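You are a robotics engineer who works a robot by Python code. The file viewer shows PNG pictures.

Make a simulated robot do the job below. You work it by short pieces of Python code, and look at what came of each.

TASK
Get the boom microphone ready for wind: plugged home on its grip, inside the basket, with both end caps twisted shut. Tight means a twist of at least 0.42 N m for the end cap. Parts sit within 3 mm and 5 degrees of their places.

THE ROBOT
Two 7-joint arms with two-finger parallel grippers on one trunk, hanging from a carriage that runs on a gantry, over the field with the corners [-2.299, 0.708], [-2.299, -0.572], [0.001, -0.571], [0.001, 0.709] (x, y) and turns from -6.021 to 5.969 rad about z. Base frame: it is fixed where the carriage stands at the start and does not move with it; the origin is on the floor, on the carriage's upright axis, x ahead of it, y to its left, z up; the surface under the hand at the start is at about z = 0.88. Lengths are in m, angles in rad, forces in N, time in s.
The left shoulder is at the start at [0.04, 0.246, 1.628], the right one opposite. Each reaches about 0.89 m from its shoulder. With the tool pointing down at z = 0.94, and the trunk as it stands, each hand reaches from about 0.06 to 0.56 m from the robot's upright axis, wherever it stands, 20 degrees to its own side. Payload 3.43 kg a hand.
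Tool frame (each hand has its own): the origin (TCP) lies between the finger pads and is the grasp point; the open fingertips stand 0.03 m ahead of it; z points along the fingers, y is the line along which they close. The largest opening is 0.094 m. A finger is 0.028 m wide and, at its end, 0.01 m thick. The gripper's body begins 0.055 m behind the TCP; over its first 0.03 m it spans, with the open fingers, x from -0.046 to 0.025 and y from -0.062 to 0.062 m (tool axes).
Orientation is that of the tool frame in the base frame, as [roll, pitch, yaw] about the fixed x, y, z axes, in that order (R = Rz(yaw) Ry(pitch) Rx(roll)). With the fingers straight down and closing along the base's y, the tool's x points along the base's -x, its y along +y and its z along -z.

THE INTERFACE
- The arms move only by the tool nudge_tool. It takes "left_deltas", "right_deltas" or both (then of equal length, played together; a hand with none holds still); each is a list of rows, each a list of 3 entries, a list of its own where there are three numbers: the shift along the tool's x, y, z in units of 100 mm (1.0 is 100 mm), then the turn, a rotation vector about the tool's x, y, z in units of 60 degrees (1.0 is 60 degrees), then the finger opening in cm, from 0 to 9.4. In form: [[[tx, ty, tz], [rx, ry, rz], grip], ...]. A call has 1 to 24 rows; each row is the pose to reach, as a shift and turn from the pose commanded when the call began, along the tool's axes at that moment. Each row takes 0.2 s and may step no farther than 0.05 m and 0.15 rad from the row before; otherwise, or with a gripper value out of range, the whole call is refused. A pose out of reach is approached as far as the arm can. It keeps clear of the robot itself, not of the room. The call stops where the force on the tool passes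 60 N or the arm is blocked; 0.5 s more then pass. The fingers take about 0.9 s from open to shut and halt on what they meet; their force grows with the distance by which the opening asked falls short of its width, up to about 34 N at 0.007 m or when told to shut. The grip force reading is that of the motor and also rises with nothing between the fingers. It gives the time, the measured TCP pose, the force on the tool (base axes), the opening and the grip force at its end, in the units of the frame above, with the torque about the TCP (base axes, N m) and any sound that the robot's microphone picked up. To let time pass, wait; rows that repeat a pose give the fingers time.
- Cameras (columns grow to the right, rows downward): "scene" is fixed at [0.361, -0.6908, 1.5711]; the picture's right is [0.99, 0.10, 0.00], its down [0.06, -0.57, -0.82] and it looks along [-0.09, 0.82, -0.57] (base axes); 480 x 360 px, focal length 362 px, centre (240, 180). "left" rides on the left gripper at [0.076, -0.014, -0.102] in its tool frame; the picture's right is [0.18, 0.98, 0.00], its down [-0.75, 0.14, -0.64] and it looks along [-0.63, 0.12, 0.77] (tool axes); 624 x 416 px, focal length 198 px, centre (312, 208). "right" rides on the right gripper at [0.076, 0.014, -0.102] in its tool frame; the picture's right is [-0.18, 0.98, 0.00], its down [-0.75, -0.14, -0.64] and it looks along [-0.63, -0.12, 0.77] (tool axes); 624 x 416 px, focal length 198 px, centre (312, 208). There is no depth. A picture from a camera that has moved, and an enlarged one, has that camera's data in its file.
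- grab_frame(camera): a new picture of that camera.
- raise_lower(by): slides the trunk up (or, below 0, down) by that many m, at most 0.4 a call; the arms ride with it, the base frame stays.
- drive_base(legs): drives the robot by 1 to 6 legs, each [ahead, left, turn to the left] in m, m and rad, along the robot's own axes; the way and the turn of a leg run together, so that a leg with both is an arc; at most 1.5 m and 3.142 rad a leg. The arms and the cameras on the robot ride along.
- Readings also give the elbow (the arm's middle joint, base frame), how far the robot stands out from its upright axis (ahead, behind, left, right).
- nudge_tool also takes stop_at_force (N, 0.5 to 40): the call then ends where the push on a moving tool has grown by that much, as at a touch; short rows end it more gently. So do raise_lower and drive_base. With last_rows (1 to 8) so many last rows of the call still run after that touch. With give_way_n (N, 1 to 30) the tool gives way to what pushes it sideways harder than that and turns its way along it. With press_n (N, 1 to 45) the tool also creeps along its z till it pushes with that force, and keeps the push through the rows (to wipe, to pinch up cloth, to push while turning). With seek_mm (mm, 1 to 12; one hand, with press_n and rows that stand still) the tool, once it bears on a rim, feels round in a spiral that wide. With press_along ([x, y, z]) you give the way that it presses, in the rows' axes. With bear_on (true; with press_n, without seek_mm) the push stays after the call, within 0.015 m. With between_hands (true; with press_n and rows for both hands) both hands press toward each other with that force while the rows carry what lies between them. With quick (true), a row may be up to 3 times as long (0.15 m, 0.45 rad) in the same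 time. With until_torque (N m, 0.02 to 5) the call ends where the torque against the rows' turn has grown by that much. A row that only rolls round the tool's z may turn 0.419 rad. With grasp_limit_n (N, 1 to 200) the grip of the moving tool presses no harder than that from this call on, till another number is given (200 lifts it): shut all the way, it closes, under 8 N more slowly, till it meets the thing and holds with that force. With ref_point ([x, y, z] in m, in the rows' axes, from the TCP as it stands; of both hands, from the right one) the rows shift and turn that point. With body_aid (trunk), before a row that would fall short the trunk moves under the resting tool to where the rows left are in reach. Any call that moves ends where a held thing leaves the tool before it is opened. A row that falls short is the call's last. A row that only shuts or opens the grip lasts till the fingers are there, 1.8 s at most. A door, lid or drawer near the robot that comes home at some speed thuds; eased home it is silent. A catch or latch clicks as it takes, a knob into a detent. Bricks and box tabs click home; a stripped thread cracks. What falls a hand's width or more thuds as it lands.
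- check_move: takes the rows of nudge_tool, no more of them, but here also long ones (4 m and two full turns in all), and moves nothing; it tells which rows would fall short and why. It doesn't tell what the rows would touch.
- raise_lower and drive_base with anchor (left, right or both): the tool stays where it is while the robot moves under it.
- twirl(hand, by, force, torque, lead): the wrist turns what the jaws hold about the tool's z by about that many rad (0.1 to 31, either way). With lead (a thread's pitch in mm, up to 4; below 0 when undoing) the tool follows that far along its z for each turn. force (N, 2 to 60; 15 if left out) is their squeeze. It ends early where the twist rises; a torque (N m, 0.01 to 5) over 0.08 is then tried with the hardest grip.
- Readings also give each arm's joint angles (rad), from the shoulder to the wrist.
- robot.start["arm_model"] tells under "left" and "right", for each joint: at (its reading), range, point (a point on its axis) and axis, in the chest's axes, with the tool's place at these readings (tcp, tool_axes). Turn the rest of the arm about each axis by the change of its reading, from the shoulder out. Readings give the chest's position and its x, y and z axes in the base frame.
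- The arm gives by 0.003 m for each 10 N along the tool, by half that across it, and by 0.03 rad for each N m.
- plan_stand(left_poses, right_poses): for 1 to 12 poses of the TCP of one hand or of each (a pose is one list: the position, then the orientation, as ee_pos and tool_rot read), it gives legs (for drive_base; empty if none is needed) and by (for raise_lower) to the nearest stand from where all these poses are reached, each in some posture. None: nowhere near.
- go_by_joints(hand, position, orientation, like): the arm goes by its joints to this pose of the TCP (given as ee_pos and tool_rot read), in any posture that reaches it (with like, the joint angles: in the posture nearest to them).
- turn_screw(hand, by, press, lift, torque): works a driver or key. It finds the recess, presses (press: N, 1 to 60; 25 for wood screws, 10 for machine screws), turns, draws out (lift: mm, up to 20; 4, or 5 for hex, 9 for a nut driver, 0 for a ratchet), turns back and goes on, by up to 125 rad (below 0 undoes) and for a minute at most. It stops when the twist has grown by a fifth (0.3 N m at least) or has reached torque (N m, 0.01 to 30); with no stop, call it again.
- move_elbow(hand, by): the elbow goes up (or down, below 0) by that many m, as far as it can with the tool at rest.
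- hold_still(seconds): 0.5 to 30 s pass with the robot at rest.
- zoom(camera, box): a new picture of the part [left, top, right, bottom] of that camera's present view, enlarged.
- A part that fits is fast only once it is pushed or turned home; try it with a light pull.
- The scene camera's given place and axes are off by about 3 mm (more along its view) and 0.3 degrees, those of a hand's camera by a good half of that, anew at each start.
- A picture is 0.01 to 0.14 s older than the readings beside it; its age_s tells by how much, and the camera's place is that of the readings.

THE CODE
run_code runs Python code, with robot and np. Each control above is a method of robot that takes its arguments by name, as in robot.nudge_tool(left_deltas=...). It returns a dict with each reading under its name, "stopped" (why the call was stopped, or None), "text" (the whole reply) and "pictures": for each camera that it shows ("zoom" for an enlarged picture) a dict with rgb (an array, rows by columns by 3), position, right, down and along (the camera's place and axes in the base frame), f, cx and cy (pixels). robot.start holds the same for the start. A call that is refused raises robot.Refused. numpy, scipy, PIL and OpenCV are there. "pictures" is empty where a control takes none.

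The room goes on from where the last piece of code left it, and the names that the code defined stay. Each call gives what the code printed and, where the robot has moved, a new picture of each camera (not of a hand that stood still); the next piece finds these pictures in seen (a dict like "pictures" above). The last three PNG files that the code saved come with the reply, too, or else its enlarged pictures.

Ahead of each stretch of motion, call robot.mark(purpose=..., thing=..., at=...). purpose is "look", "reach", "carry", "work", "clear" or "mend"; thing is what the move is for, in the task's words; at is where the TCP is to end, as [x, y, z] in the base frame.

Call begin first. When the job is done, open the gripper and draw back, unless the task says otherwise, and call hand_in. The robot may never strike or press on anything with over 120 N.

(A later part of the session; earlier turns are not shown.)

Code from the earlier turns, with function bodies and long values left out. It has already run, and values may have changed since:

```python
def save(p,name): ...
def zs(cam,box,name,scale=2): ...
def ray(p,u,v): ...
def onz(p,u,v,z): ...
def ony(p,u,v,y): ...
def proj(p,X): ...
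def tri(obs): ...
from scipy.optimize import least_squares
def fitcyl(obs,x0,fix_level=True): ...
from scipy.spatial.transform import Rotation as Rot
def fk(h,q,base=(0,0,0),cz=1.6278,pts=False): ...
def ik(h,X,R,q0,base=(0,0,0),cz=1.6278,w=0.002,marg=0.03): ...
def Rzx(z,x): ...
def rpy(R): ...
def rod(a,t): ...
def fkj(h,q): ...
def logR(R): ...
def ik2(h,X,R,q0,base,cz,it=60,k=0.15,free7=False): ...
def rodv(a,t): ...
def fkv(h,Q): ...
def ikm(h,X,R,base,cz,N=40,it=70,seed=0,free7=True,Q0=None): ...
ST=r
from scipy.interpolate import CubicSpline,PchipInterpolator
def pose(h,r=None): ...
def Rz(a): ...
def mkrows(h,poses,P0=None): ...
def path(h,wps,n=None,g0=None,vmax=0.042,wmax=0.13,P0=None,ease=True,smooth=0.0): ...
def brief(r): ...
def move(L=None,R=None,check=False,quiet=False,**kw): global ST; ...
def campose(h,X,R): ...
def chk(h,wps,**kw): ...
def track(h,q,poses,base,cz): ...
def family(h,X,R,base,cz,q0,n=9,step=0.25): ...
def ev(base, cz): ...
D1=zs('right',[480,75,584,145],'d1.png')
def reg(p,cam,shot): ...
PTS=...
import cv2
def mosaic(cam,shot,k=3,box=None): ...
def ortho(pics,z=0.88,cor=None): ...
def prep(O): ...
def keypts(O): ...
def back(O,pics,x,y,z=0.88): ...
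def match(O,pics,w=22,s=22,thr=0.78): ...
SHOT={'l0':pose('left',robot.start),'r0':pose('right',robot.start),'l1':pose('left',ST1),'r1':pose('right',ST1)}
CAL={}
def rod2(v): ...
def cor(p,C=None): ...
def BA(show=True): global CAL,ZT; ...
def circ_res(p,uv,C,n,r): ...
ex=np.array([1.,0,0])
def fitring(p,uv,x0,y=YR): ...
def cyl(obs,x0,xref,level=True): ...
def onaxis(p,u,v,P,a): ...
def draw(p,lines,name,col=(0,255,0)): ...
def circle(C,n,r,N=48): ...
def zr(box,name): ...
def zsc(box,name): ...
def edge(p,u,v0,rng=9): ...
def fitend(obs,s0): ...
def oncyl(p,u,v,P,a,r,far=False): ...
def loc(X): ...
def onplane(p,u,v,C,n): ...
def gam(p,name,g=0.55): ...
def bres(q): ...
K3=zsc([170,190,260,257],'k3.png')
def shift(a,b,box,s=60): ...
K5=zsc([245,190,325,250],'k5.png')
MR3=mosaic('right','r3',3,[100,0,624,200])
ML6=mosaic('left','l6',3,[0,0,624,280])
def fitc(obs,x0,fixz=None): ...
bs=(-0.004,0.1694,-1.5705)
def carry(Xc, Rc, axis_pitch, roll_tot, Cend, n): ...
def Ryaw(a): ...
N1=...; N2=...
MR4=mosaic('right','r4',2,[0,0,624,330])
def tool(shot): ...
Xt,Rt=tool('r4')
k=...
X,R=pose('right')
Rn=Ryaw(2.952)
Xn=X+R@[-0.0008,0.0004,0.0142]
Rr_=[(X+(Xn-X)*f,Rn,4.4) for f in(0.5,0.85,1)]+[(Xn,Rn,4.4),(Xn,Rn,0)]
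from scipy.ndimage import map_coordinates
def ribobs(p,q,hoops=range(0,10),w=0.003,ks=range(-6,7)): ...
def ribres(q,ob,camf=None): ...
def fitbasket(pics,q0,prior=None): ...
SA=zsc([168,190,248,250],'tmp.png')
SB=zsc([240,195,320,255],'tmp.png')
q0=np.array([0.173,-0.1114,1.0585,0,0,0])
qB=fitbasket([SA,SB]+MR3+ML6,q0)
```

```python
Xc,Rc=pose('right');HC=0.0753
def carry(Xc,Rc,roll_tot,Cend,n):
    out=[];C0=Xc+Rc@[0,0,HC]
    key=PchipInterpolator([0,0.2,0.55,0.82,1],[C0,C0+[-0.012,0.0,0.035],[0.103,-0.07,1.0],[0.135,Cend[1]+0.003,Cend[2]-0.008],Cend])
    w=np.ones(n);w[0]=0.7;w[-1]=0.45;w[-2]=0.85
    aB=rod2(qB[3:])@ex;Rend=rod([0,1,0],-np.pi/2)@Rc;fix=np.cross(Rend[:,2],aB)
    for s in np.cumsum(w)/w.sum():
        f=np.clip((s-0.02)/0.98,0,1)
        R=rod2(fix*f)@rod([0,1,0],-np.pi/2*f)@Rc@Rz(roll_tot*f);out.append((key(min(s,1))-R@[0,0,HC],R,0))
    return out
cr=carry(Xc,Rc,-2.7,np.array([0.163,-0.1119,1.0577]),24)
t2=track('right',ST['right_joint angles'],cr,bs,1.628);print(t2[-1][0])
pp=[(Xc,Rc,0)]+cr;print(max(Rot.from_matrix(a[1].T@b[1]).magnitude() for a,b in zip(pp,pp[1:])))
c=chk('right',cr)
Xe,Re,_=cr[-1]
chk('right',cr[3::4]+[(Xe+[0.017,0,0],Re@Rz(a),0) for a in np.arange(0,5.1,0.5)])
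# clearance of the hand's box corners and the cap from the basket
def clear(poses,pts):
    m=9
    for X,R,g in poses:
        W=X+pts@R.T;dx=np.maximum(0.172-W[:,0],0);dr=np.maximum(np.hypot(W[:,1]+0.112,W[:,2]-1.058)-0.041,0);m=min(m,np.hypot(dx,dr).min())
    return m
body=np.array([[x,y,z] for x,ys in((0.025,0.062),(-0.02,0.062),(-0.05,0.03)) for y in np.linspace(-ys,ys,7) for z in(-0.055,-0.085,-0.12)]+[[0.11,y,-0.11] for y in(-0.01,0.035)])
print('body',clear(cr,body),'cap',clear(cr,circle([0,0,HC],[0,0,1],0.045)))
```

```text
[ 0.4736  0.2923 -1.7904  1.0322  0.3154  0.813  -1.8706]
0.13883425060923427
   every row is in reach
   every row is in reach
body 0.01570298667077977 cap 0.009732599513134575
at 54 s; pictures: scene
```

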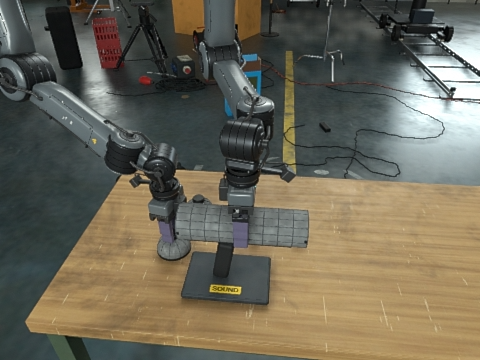

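```python
robot.mark(purpose='carry',thing='rear end cap',at=Xe.tolist())
r=move(R=cr)
SHOT['r6']=pose('right')
O1=zsc([135,190,215,250],'o1.png');O2=reg(zs('right',[192,50,432,210],'o2.png'),'right','r6')
```

```text
left [0.3074, -0.1117, 1.0671] [3.139, -0.007, 0.0] F [5.9, 0.5, 0.4] T [0.06, -0.14, 0.02] gap 0.0808 20.1 q [-0.365, -0.113, 0.372, 1.918, -0.623, -1.525, -1.337]
right [0.0874, -0.1127, 1.0573] [-1.564, -0.942, -1.582] F [0.1, 0.1, -0.4] T [-0.01, 0.04, 0.05] gap 0.0327 33.7 q [0.466, 0.3, -1.77, 1.038, 0.295, 0.812, -1.89]
t 59.6 stopped None chest [-0.0032, 0.1711, 1.6276] {"right joints allow a turn about the tool's z of": [6.283, -1.92]}

o1.png 4347.6 1260.0 -120.0 (960, 720)
o2.png 1029.0 624.0 821.6 (1248, 832)
at 60 s; pictures: scene, right, o1.png, o2.png
```

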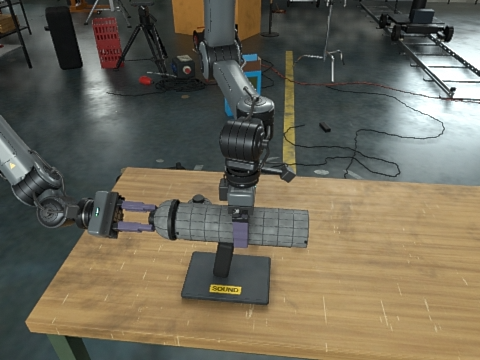

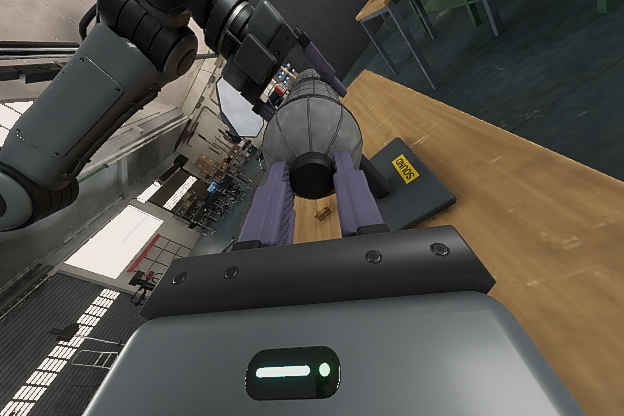

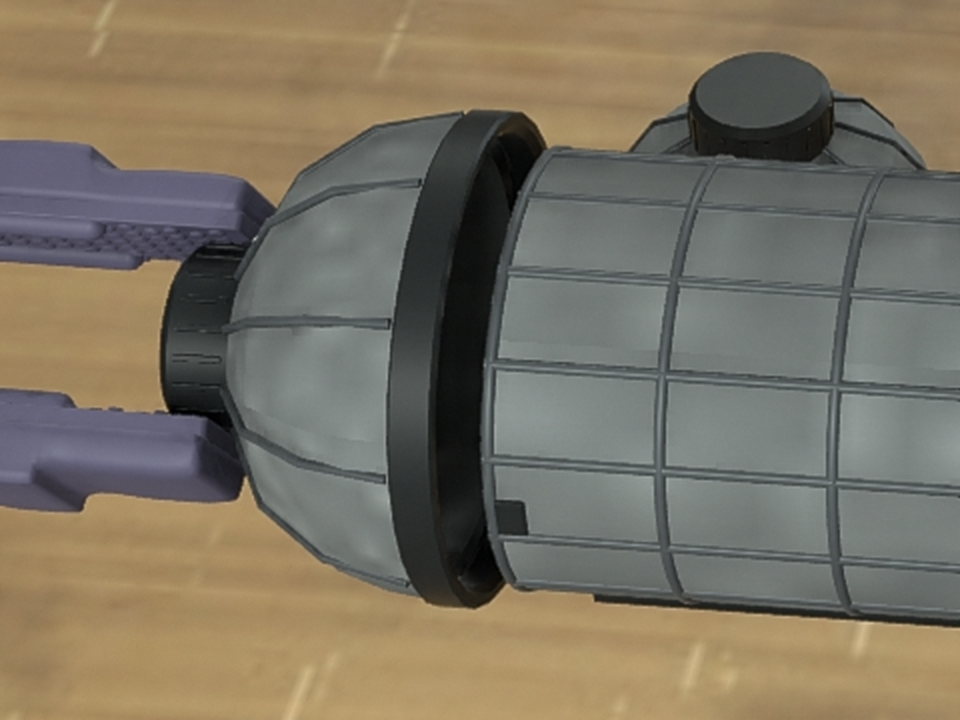

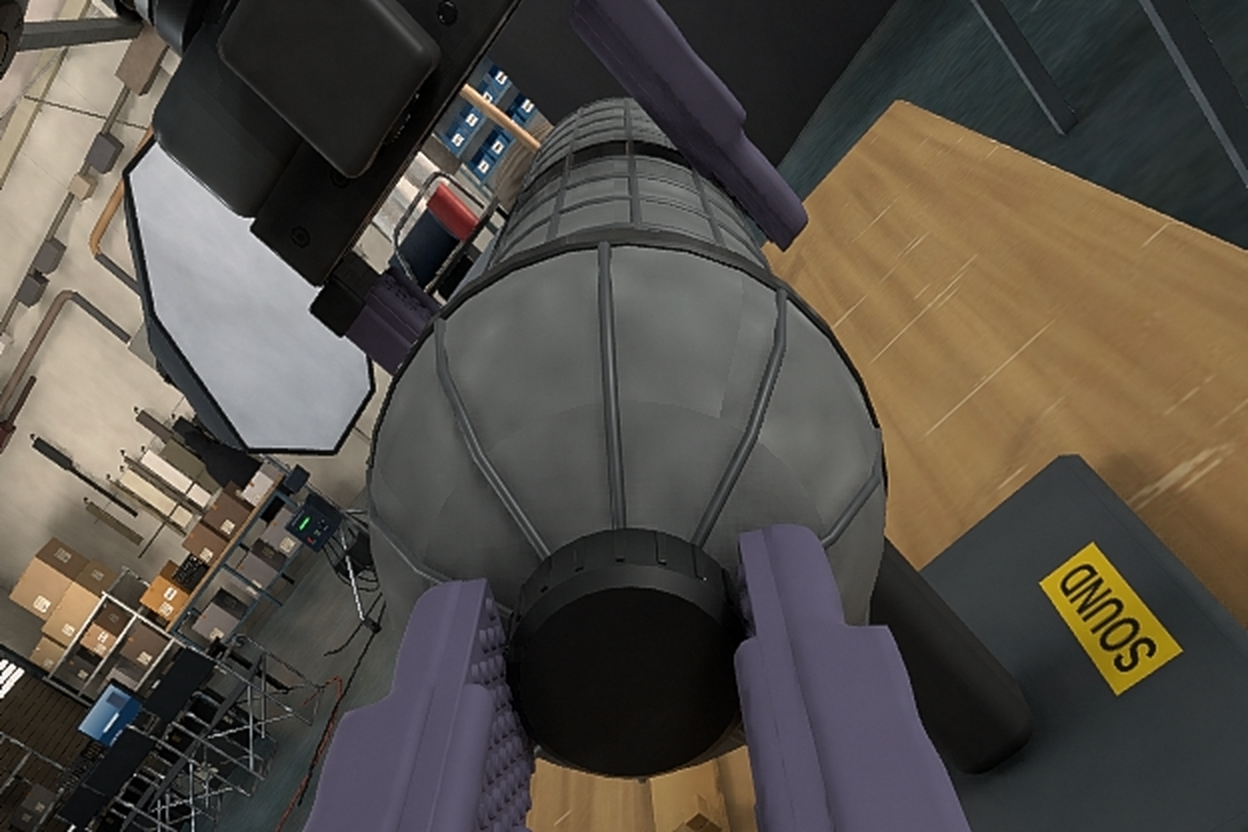

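```python
MR6=mosaic('right','r6',3,[330,50,624,416]);match(ortho(MR6),MR6,s=34)
MR5=None
O3=zsc([175,250,275,320],'tmp.png')
O4=reg(zs('right',[372,125,476,230],'o4.png'),'right','r6')
O5=reg(zs('right',[260,55,364,125],'o5.png'),'right','r6');gam(O5,'o5.png',0.7)
```

```text
matches 25 [-0.2143  1.7203]
tmp.png 3478.0 624.0 -648.0 (960, 720)
o4.png 1568.0 -263.4 657.6 (1248, 832)
o5.png 2352.2 624.0 1818.6 (1248, 832)
at 60 s; pictures: tmp.png, o4.png, o5.png
```

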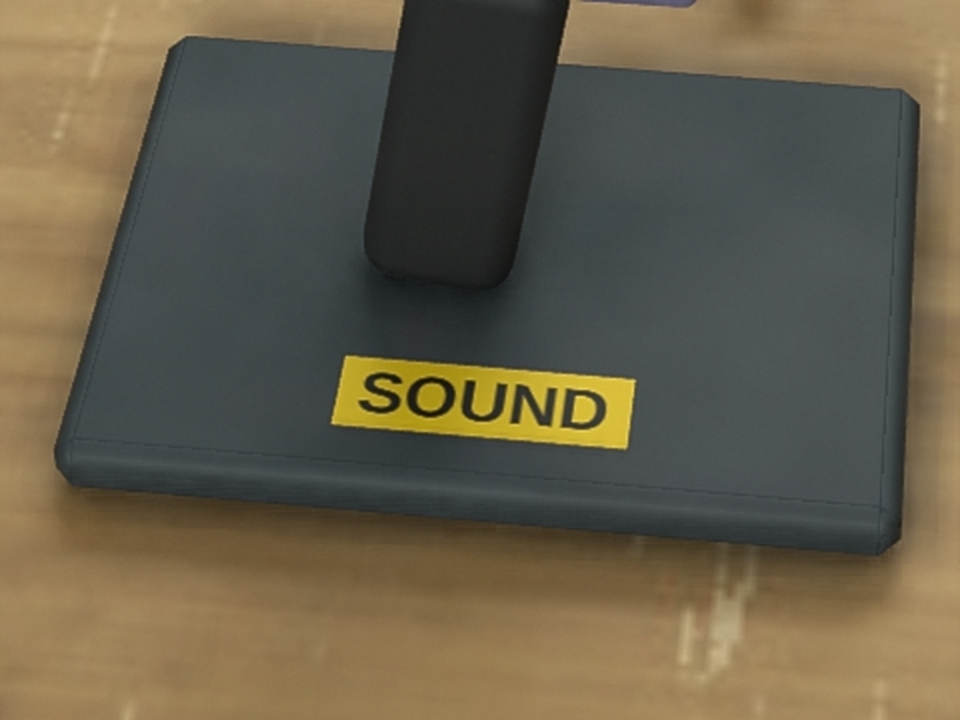

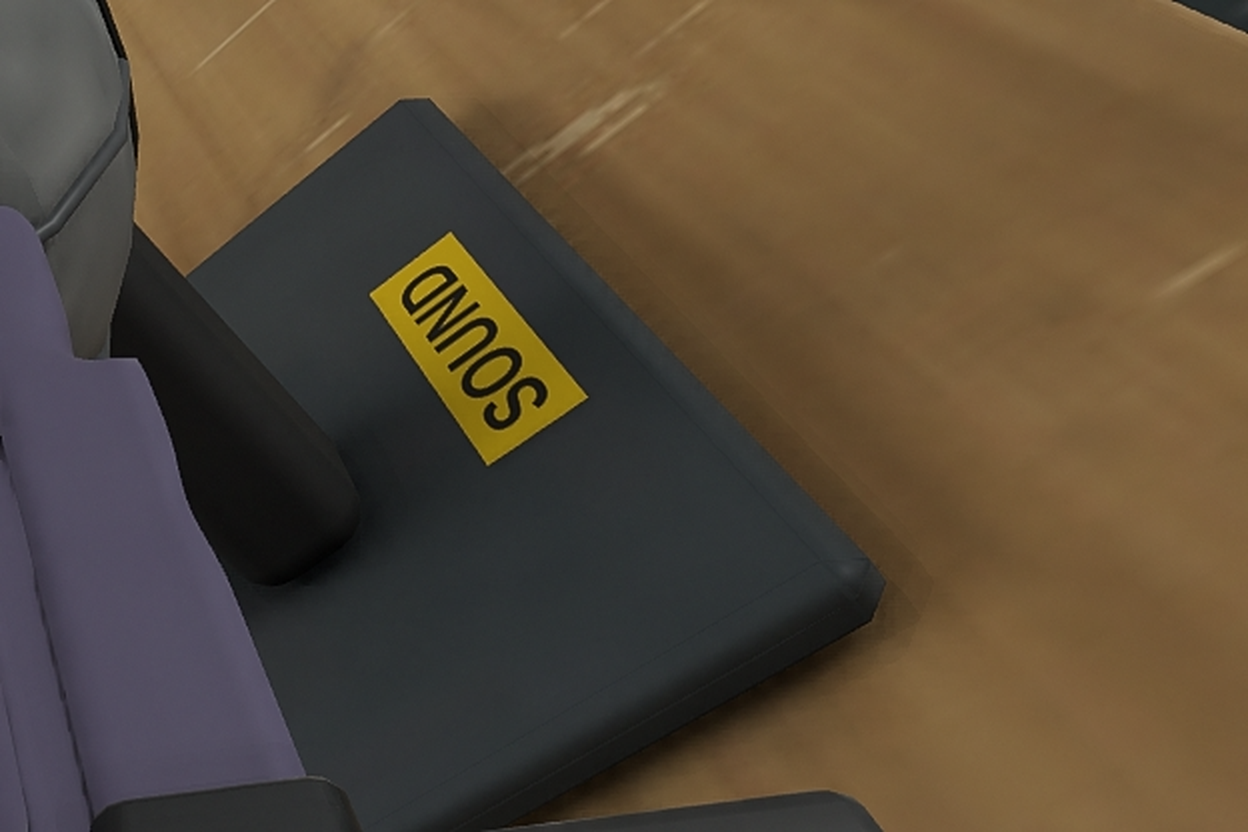

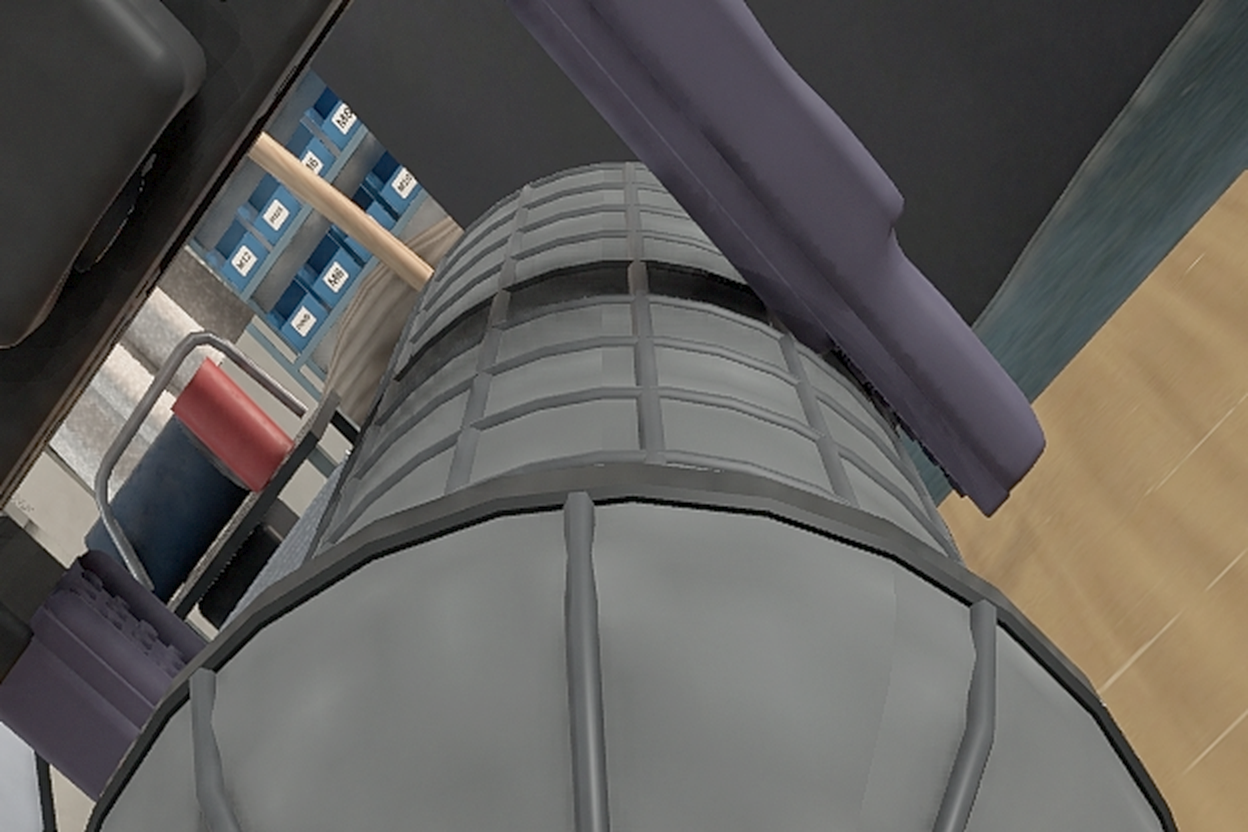

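```python
PTS.update({'L1':[(O3,345,356),(O4,488,465)],'L2':[(O3,636,380),(O4,370,294)],'L3':[(O3,628,449),(O4,451,232)],'L4':[(O3,332,424),(O4,589,397)],
 'h2a':[(O1,849,291),(O5,470,428)],'h2b':[(O1,837,388),(O5,648,393)],'h2c':[(O1,832,486),(O5,826,443)]})
BA(show=False)
qB=fitbasket([O1,SB]+MR3+ML6,q0)
Xt,Rt=tool('r6');print('tool',Xt,Rt[:,2],'pred rim',Xt+Rt@[0,0,HC])
sc_open=[(478,165),(452,250),(436,340),(430,430),(435,520),(450,580),(530,117),(545,145),(505,585),(490,600)]
sc_back=[(465,113),(422,185),(401,260),(391,325),(386,430),(389,500),(408,583)]
h_open=[(620,463),(480,481),(340,540),(800,488),(940,552),(1060,650),(200,650)];h_back=[(640,496),(500,511),(375,558),(770,510),(895,554),(1100,700),(165,705)]
def capres(q):
    n=np.array([1,q[3],q[4]]);n/=np.linalg.norm(n);C=q[:3]
    return np.r_[circ_res(O1,sc_open,C,n,q[5]),circ_res(O1,sc_back,C-n*q[6],n,q[5]),circ_res(O5,h_open,C,n,q[5]),circ_res(O5,h_back,C-n*q[6],n,q[5])]
def capres2(q):
    # distances from rays to the circles
    n=np.array([1,q[3],q[4]]);n/=np.linalg.norm(n);r=[]
    for p,uv,C in((O1,sc_open,q[:3]),(O1,sc_back,q[:3]-n*q[6]),(O5,h_open,q[:3]),(O5,h_back,q[:3]-n*q[6])):
        K=circle(C,n,q[5],720);pc=cor(p)
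        for u,v in uv:
            o,d=ray(pc,u,v);w=K-o;e=w-np.outer(w@d,d);D=np.linalg.norm(e,axis=1);i=D.argmin();i=min(max(i,1),719);tg=K[i+1]-K[i-1];m=np.cross(tg,d);r.append(e[i]@m/np.linalg.norm(m))
    return np.r_[r,(q[5]-0.0443)*0.3]
s=least_squares(capres2,[0.163,-0.112,1.0577,0,0,0.0444,0.008],x_scale=[.001]*3+[.02]*2+[.001]*2);qc=s.x;print(qc,(s.fun*1000).round(1))
print('offset cap - basket rim',(qc[:3]-qB[:3])*1000,'basket axis',rod2(qB[3:])@ex,'in tool',Rt.T@(qc[:3]-Xt))
```

```text
table z 0.8792646013759113 median mm 0.08817005244906363 90% 0.1935156734829705
scene [-0.  -2.7 -0.1  1.2  1.4  3.6]
left [ 0.  -0.2  4.7 -1.5  0.5  1.2]
right [-0.6 -0.   3.6 -0.8  0.6  0.3]
l0 [-0.4  0.9  0.1  0.3  0.4  0.3]
r0 [ 0.1 -0.9  0.1 -1.1  0.2 -0.6]
l1 [-1.5 -0.3  0.  -0.5 -0.2  0.3]
r1 [ 0.4  0.5 -0.3  0.3 -0.3  0.6]
l2 [ 0.   1.7 -0.8  0.9 -0.6  0. ]
l3 [ 0.1 -0.9  0.1 -0.7  0.1 -0.1]
l4 [-0.2 -0.8 -0.3 -0.6  0.1  0.8]
r2 [ 0.1 -0.1  0.5  0.2 -1.3 -0.1]
l5 [-0.  0. -0. -0.  0.  0.]
r3 [-0.1 -0.7  0.4 -0.3  0.4  0.3]
l6 [ 0.5 -0.   0.1  0.3  0.2 -0.9]
r4 [ 0.2  0.4 -0.3 -0.3  0.2 -0.1]
r5 [-0.  0. -0.  0. -0.  0.]
r6 [0.9 0.1 0.1 0.  0.9 0.2]
n {'r3': 74, 's': 93, 'l6': 26} med mm 0.12235805085060177 [ 0.1725 -0.1119  1.0551  0.0032 -0.0024 -0.0041]
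tool [ 0.0883 -0.1126  1.0574] [ 1.     -0.0055  0.0031] pred rim [ 0.1636 -0.113   1.0577]
[ 0.1643 -0.1129  1.0571 -0.0067  0.0002  0.0442  0.0081] [-0.3 -0.2  0.1  0.2  0.1  0.   0.1 -0.3  0.1 -0.2  0.  -0.1  0.1  0.1
 -0.2 -0.2 -0.  -0.2 -0.3 -0.2 -0.1 -0.  -0.1 -0.3  0.3  0.3  0.5  0.2
  0.2 -0.4 -0.2 -0. ]
offset cap - basket rim [-8.141  -1.0052  2.007 ] basket axis [ 1.     -0.0041  0.0024] in tool [-0.0006  0.0002  0.0761]
at 60 s; pictures: none, as the robot has not moved
```

```python
X,R=pose('right');aB=rod2(qB[3:])@ex
d=qB[:3]-qc[:3];d[0]=0
Rn=rod2(np.cross(Rt[:,2],aB))@R
Xn=X+d-(Rn-R)@[0,0,0.076]
Rr_=[(Xn+aB*s,Rn,0) for s in[0.002,0.004,0.006,0.008,0.010,0.012,0.014,0.016,0.018,0.020]]
robot.mark(purpose='carry',thing='rear end cap',at=(Xn+aB*0.016).tolist())
r=move(R=Rr_,stop_at_force=5)
Q1=zsc([135,190,215,250],'q1.png')
```

```text
left [0.3073, -0.1117, 1.0671] [3.139, -0.007, -0.002] F [1.5, 0.9, -0.6] T [0.07, -0.17, 0.1] gap 0.0808 20.2 q [-0.365, -0.113, 0.375, 1.918, -0.625, -1.525, -1.339]
right [0.1015, -0.1112, 1.0571] [-1.566, -0.942, -1.585] F [1.6, 0.3, -0.8] T [-0.02, 0.07, -0.06] gap 0.0327 34.0 q [0.461, 0.262, -1.766, 1.007, 0.29, 0.806, -1.888]
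t 62.0 stopped stopped in row 10 (right hand): the force on the tool changed by as much as was asked; the commanded pose now lies on the row's line, as far along as the tool got chest [-0.0037, 0.1711, 1.6279] {"right joints allow a turn about the tool's z of": [6.283, -1.92], 'stopped in row 10 (right hand)': "the force on the tool changed by as much as was asked; the commanded pose now lies on the row's line, as far along as the tool got"}
stopped in row 10 (right hand): the force on the tool changed by as much as was asked; the commanded pose now lies on the row's line, as far along as the tool got
q1.png 4347.6 1260.0 -120.0 (960, 720)
at 62 s; pictures: scene, right, q1.png
```

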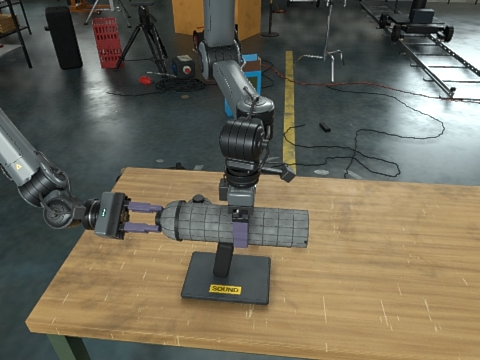

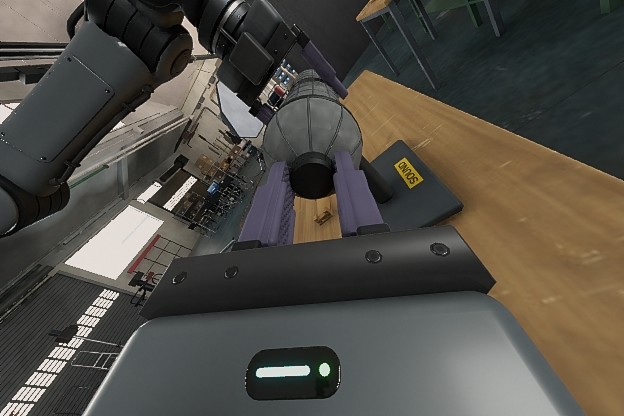

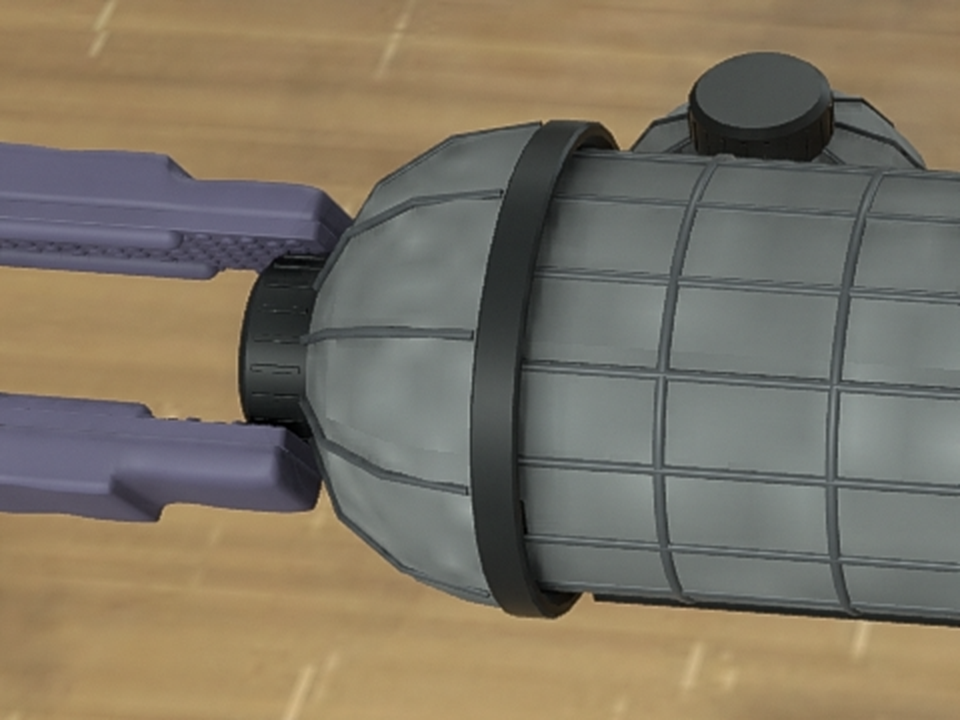

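```python
X,R=pose('right');Rtw0=R.copy()
rows=[[[0,0,0],[0,0,a/(np.pi/3)],0] for a in np.arange(1,25)*0.19-0.08]
robot.mark(purpose='work',thing='rear end cap',at=X.tolist())
r=robot.nudge_tool(right_deltas=rows,press_n=5,until_torque=0.2);ST=r;brief(r)
print('turned',Rot.from_matrix(Rtw0.T@pose('right')[1]).as_rotvec())
Q2=zsc([135,190,215,250],'q2.png')
```

```text
left [0.3073, -0.1116, 1.067] [3.137, -0.007, -0.002] F [0.7, 0.7, -0.2] T [-0.28, 0.05, -0.07] gap 0.0808 19.8 q [-0.367, -0.113, 0.377, 1.92, -0.625, -1.522, -1.34]
right [0.1018, -0.1123, 1.0559] [-1.574, -0.048, -1.572] F [-0.5, 0.3, 1.1] T [0.35, -0.05, -0.01] gap 0.0327 33.7 q [0.391, 0.274, -1.543, 1.023, -0.038, 0.817, -1.25]
t 63.9 stopped stopped in row 7 (right hand): the torque grew by the amount asked; the commanded pose is now the measured one chest [-0.004, 0.1711, 1.6279] {"right joints allow a turn about the tool's z of": [5.585, -2.793], 'stopped in row 7 (right hand)': 'the torque grew by the amount asked; the commanded pose is now the measured one'}
stopped in row 7 (right hand): the torque grew by the amount asked; the commanded pose is now the measured one
turned [-0.0011 -0.0111  0.894 ]
q2.png 4347.6 1260.0 -120.0 (960, 720)
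at 64 s; pictures: scene, right, q2.png
```

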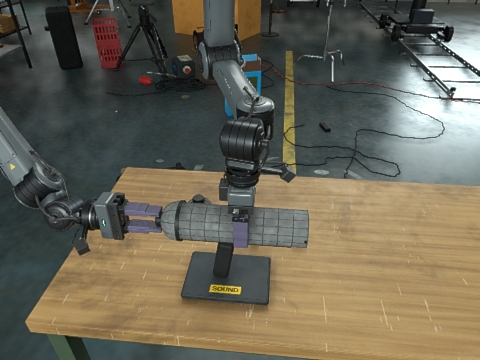

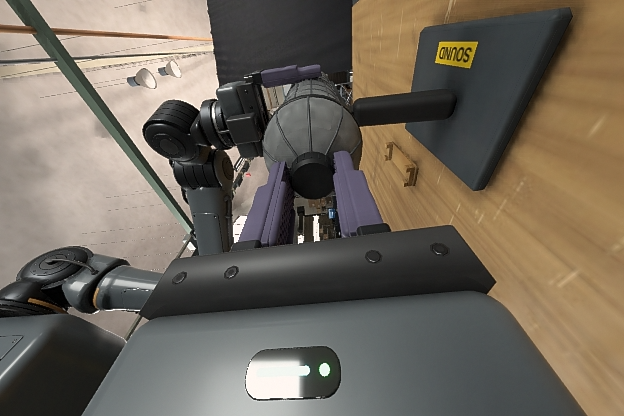

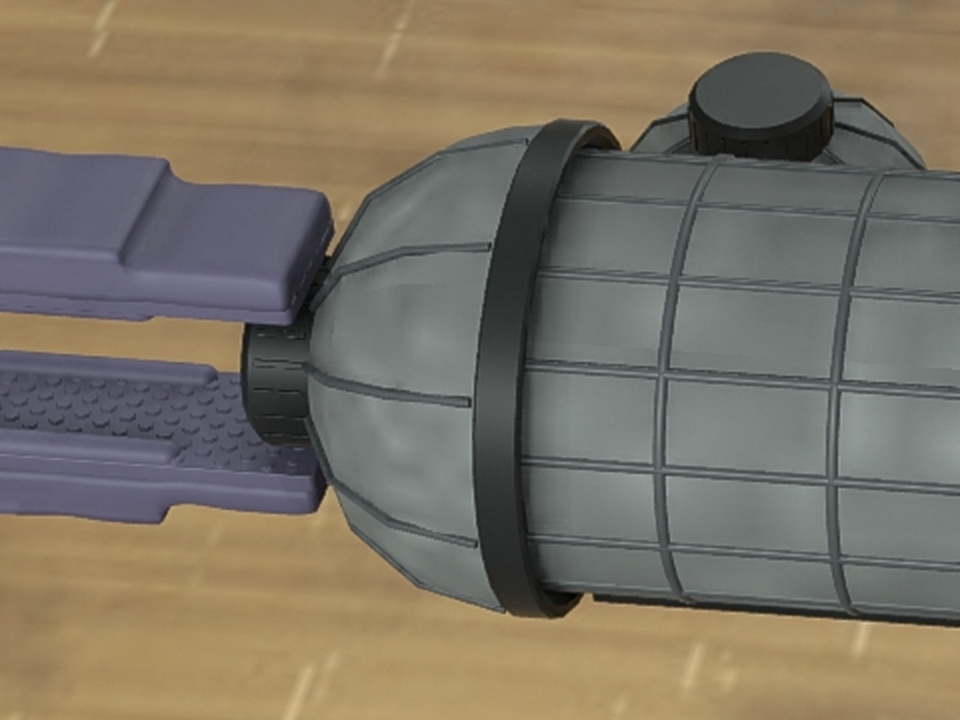

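```python
def tighten(h,goal=0.52,maxturn=0.6,step=0.04):
    global ST
    tot=0
    while tot<maxturn:
        R=pose(h)[1];T=-np.array(ST[h+'_torque'])@R[:,2]
        if T>=goal:break
        s=step if T<0.3 else 0.02
        rows=[[[0,0,0],[0,0,s*f/(np.pi/3)],0] for f in(0.34,0.67,1)]
        ST=robot.nudge_tool(**{h+'_deltas':rows});tot+=s
        R=pose(h)[1];print(round(tot,3),'angle',Rot.from_matrix(Rtw0.T@R).as_rotvec()[2].round(3),'twist',(-np.array(ST[h+'_torque'])@R[:,2]).round(2),'F',ST[h+'_ft_force'],'other',ST[('left' if h=='right' else 'right')+'_torque'],ST.get('heard'),ST['stopped'])
        if ST.get('heard'):break
robot.mark(purpose='work',thing='rear end cap',at=pose('right')[0].tolist())
tighten('right',maxturn=0.3)
Q3=zsc([135,190,215,250],'q3.png');Q4=zs('right',[192,50,432,210],'q4.png')
```

```text
0.04 angle 0.907 twist 0.3 F [-0.2, 0.1, 0.1] other [0.21, -0.04, -0.02] None None
0.06 angle 0.936 twist 0.35 F [-1.5, -0.1, 2.1] other [0.29, -0.03, -0.06] None None
0.08 angle 0.949 twist 0.32 F [-0.2, 0.8, 1.6] other [0.34, -0.03, 0.04] None None
0.1 angle 0.979 twist 0.37 F [-0.4, 1.1, 0.6] other [0.35, 0.1, 0.04] None None
0.12 angle 1.001 twist 0.4 F [-0.1, 0.1, 0.4] other [0.34, -0.06, -0.07] None None
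0.14 angle 1.017 twist 0.39 F [-1.0, 0.0, 3.4] other [0.33, 0.0, -0.02] None None
0.16 angle 1.041 twist 0.39 F [-0.7, 0.2, 2.6] other [0.34, 0.01, -0.05] None None
0.18 angle 1.058 twist 0.39 F [-0.1, 0.3, 1.0] other [0.39, 0.15, -0.04] None None
0.2 angle 1.079 twist 0.39 F [1.2, -0.5, 0.1] other [0.37, -0.04, -0.03] None None
0.22 angle 1.102 twist 0.28 F [-2.1, 0.2, 0.1] other [0.25, 0.09, -0.03] None None
0.26 angle 1.147 twist 0.34 F [-2.0, -0.3, 0.3] other [0.27, 0.04, -0.04] None None
0.28 angle 1.165 twist 0.24 F [-2.1, -0.6, 0.6] other [0.18, -0.17, -0.13] None None
0.32 angle 1.199 twist 0.34 F [-2.2, 0.2, -0.2] other [0.27, -0.01, 0.02] None None
q3.png 4347.6 1260.0 -120.0 (960, 720)
q4.png 1029.0 624.0 821.6 (1248, 832)
at 74 s; pictures: scene, right, q3.png, q4.png
```

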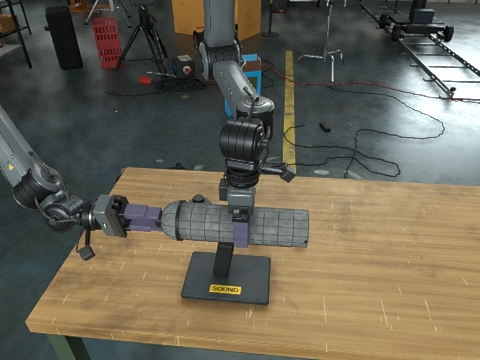

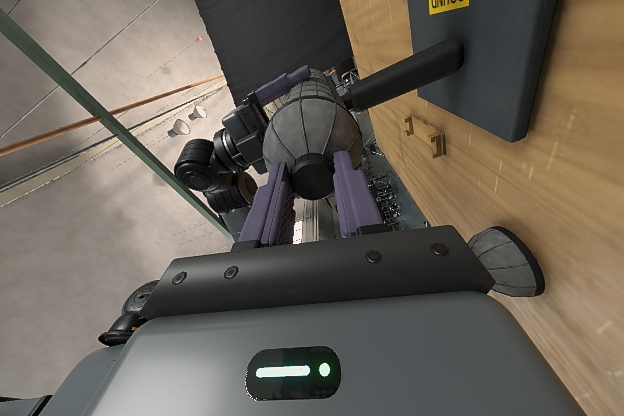

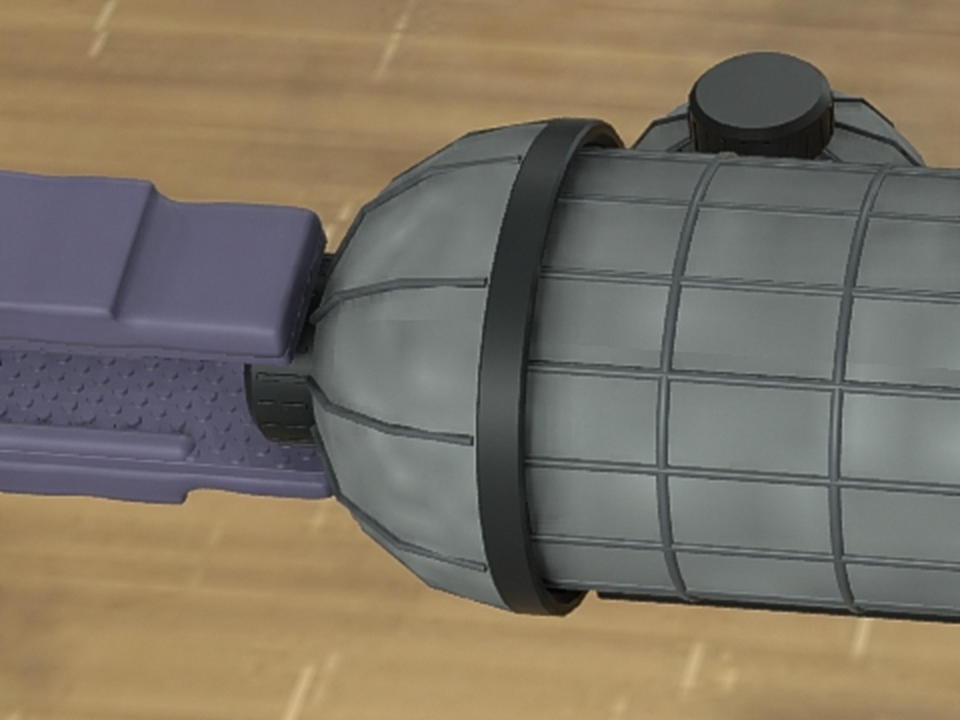

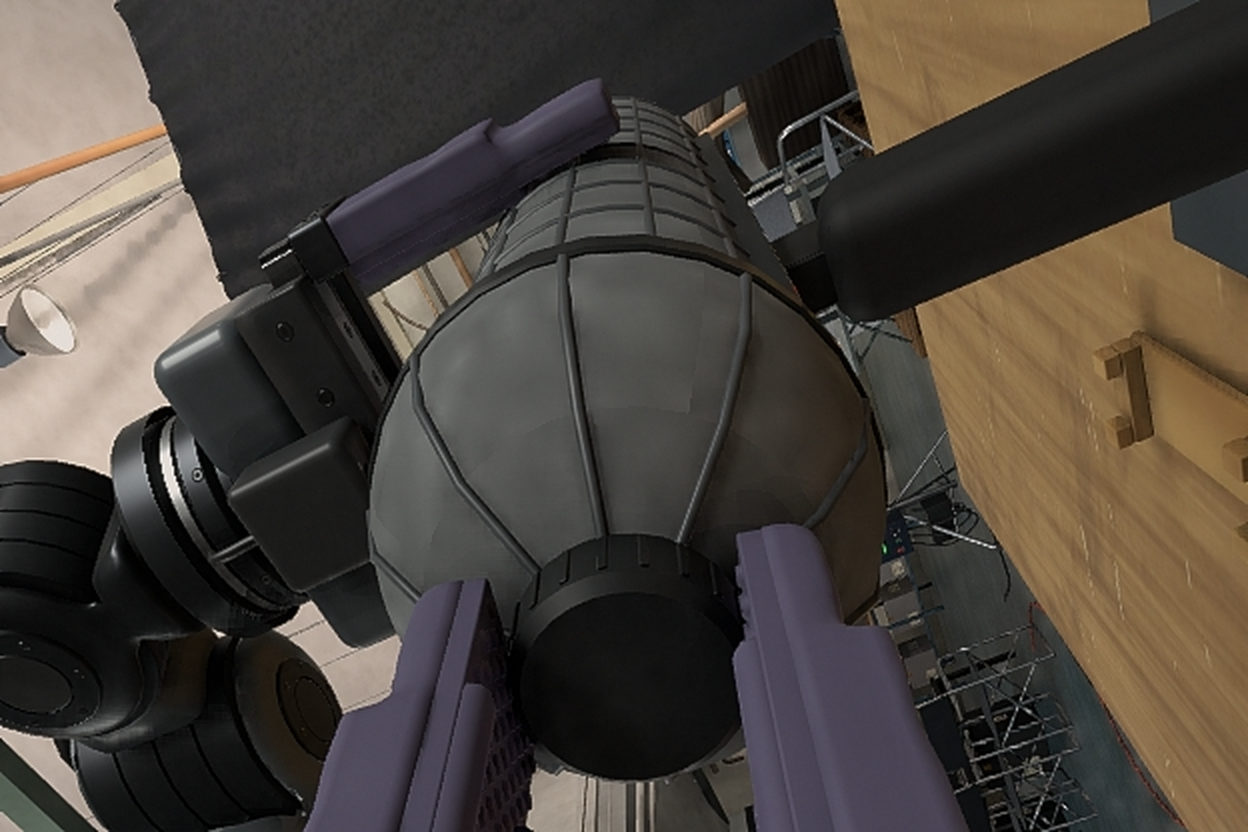

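```python
g=robot.grab_frame(camera='scene');print(g['text'][:600])
def capang(p,uvs,C,n):
    o=[]
    for u,v in uvs:
        X=oncyl(p,u,v,C,n,0.0437)-C;o.append(round(float(np.degrees(np.arctan2(X[1],X[2]))),1))
    return o
C=qB[:3]
print('set on',capang(Q1,[(500,193),(472,335),(467,490)],C,aB))
print('after first turn',capang(Q2,[(489,246),(469,402),(475,543)],C,aB))
print('now',capang(Q3,[(486,282),(471,440),(484,567)],C,aB))
```

```text
taken
set on [-6.0, -42.3, -78.1]
after first turn [-21.1, -57.2, -93.2]
now [-30.0, -65.8, -101.7]
at 74 s; pictures: none, as the robot has not moved
```

```python
X,R=pose('right')
robot.mark(purpose='mend',thing='rear end cap',at=(X+aB*0.0485).tolist())
r=move(R=[(X,R,9.4)],quiet=True);print(r['right_finger_gap'],r['right_ee_pos'],r['right_tool_rot'])
X1,R1=pose('right');R1n=rod2(np.cross(R1[:,2],aB))@R1
Rr_=[(X1+aB*s,R1n,9.4) for s in np.linspace(0.008,0.0485,7)]
r=move(R=Rr_,stop_at_force=4)
Q5=zsc([135,190,215,250],'q5.png');Q6=zs('right',[162,50,462,250],'q6.png')
```

```text
0.0938 [0.1037, -0.114, 1.0549] [-1.573, 0.261, -1.572]
left [0.3073, -0.1111, 1.0673] [3.14, -0.01, 0.001] F [0.3, -1.0, -1.4] T [0.02, -0.02, -0.03] gap 0.0808 19.6 q [-0.368, -0.11, 0.372, 1.92, -0.621, -1.525, -1.335]
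right [0.1511, -0.1121, 1.055] [-1.564, 0.259, -1.577] F [0.3, 0.2, 0.6] T [-0.02, 0.01, -0.03] gap 0.0938 0.1 q [0.367, 0.136, -1.466, 0.902, -0.138, 0.805, -1.028]
t 77.8 stopped None chest [-0.004, 0.1711, 1.628] {"right joints allow a turn about the tool's z of": [5.061, -3.142]}

q5.png 4347.6 1260.0 -120.0 (960, 720)
q6.png 823.2 624.0 657.2 (1248, 832)
at 78 s; pictures: scene, right, q5.png, q6.png
```

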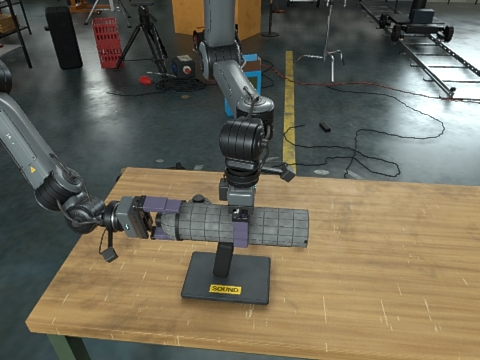

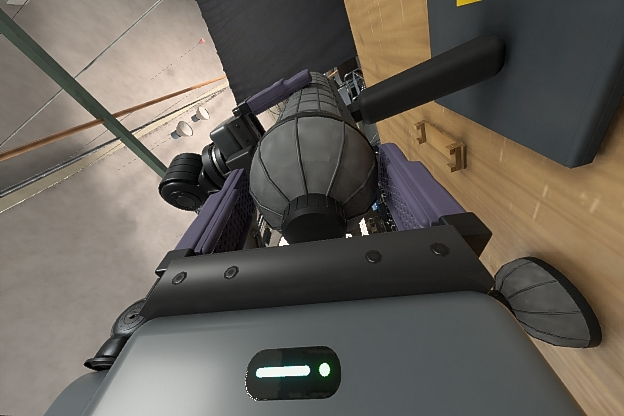

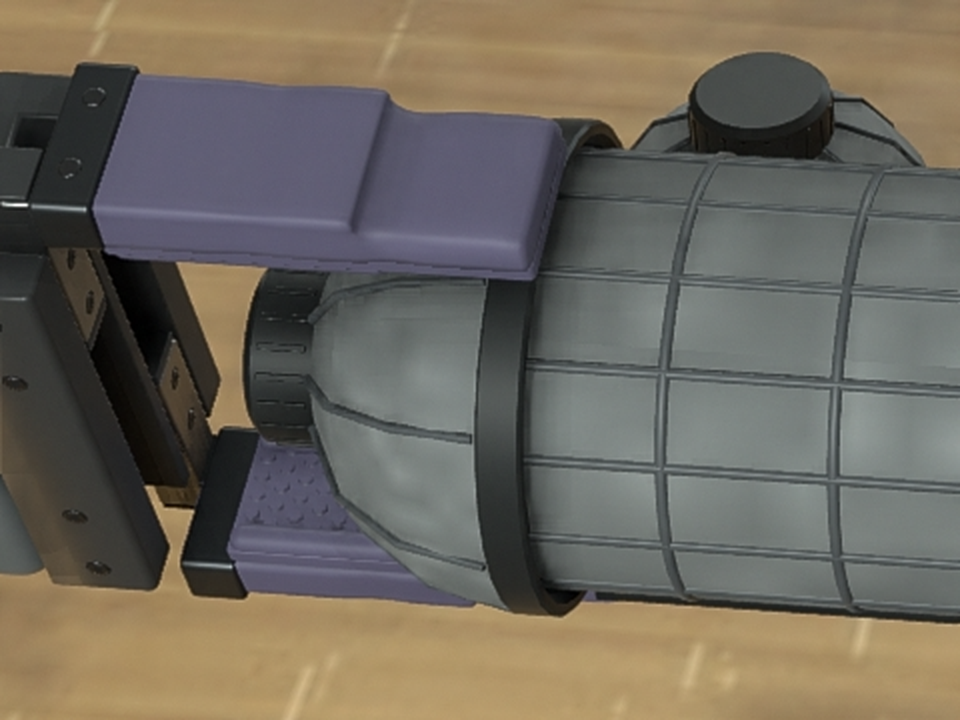

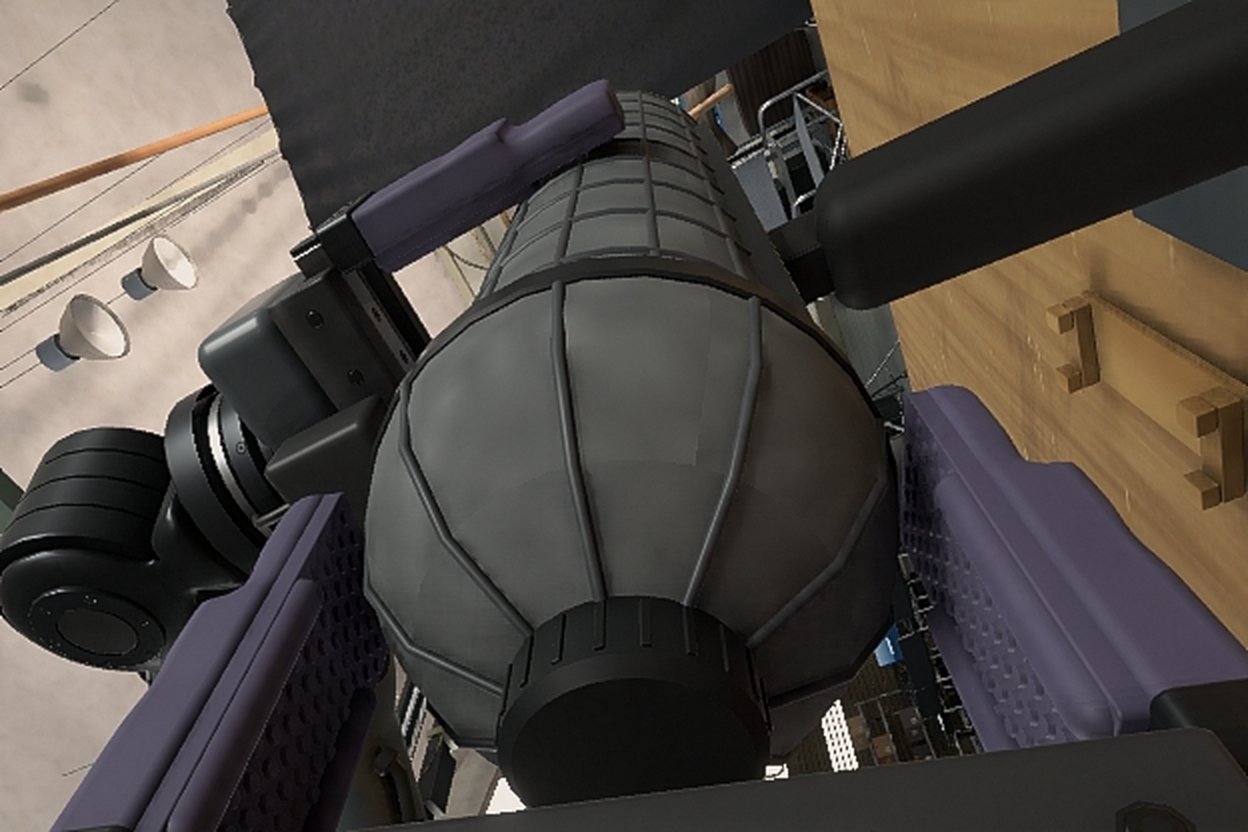

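```python
X,R=pose('right')
robot.mark(purpose='work',thing='rear end cap',at=X.tolist())
r=move(R=[(X,R,7.0)],grasp_limit_n=30)
Rtw0=pose('right')[1]
def turn(h,s,g,n=3):
    global ST
    ST=robot.nudge_tool(**{h+'_deltas':[[[0,0,0],[0,0,s*(i+1)/n/(np.pi/3)],g] for i in range(n)]})
    R=pose(h)[1];T=-np.array(ST[h+'_torque'])@R[:,2]
    print('angle',Rot.from_matrix(Rtw0.T@R).as_rotvec()[2].round(3),'twist',T.round(2),'F',ST[h+'_ft_force'],'other',ST[('left' if h=='right' else 'right')+'_torque'],ST.get('heard'),ST['stopped'],ST[h+'_finger_gap']);return T
T=turn('right',0.04,7.0)
if T<0.5:T=turn('right',0.03,7.0)
Q7=zsc([135,190,215,250],'q7.png');print(capang(Q7,[(471,440),(484,567)],C,aB))
```

```text
left [0.3074, -0.1113, 1.0674] [3.14, -0.01, 0.003] F [-0.8, -1.1, -3.2] T [0.02, -0.1, 0.07] gap 0.0808 19.5 q [-0.368, -0.108, 0.37, 1.92, -0.621, -1.525, -1.333]
right [0.151, -0.1124, 1.0548] [-1.564, 0.259, -1.575] F [-0.1, 0.7, 0.1] T [-0.04, 0.04, 0.02] gap 0.0867 28.1 q [0.368, 0.136, -1.468, 0.899, -0.138, 0.806, -1.028]
t 78.8 stopped None chest [-0.004, 0.1711, 1.628] {'left_mean force': [0.11, -0.35, -2.32], 'right_mean force': [-0.11, 0.38, -0.04], "right joints allow a turn about the tool's z of": [5.061, -3.142]}

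angle 0.023 twist 0.44 F [0.5, 2.0, -0.5] other [0.35, 0.04, 0.05] None None 0.0867
angle 0.052 twist 0.56 F [-2.4, 1.2, -0.1] other [0.48, 0.1, -0.1] None None 0.0867
q7.png 4347.6 1260.0 -120.0 (960, 720)
[-65.8, -101.7]
at 80 s; pictures: scene, right, q7.png
```

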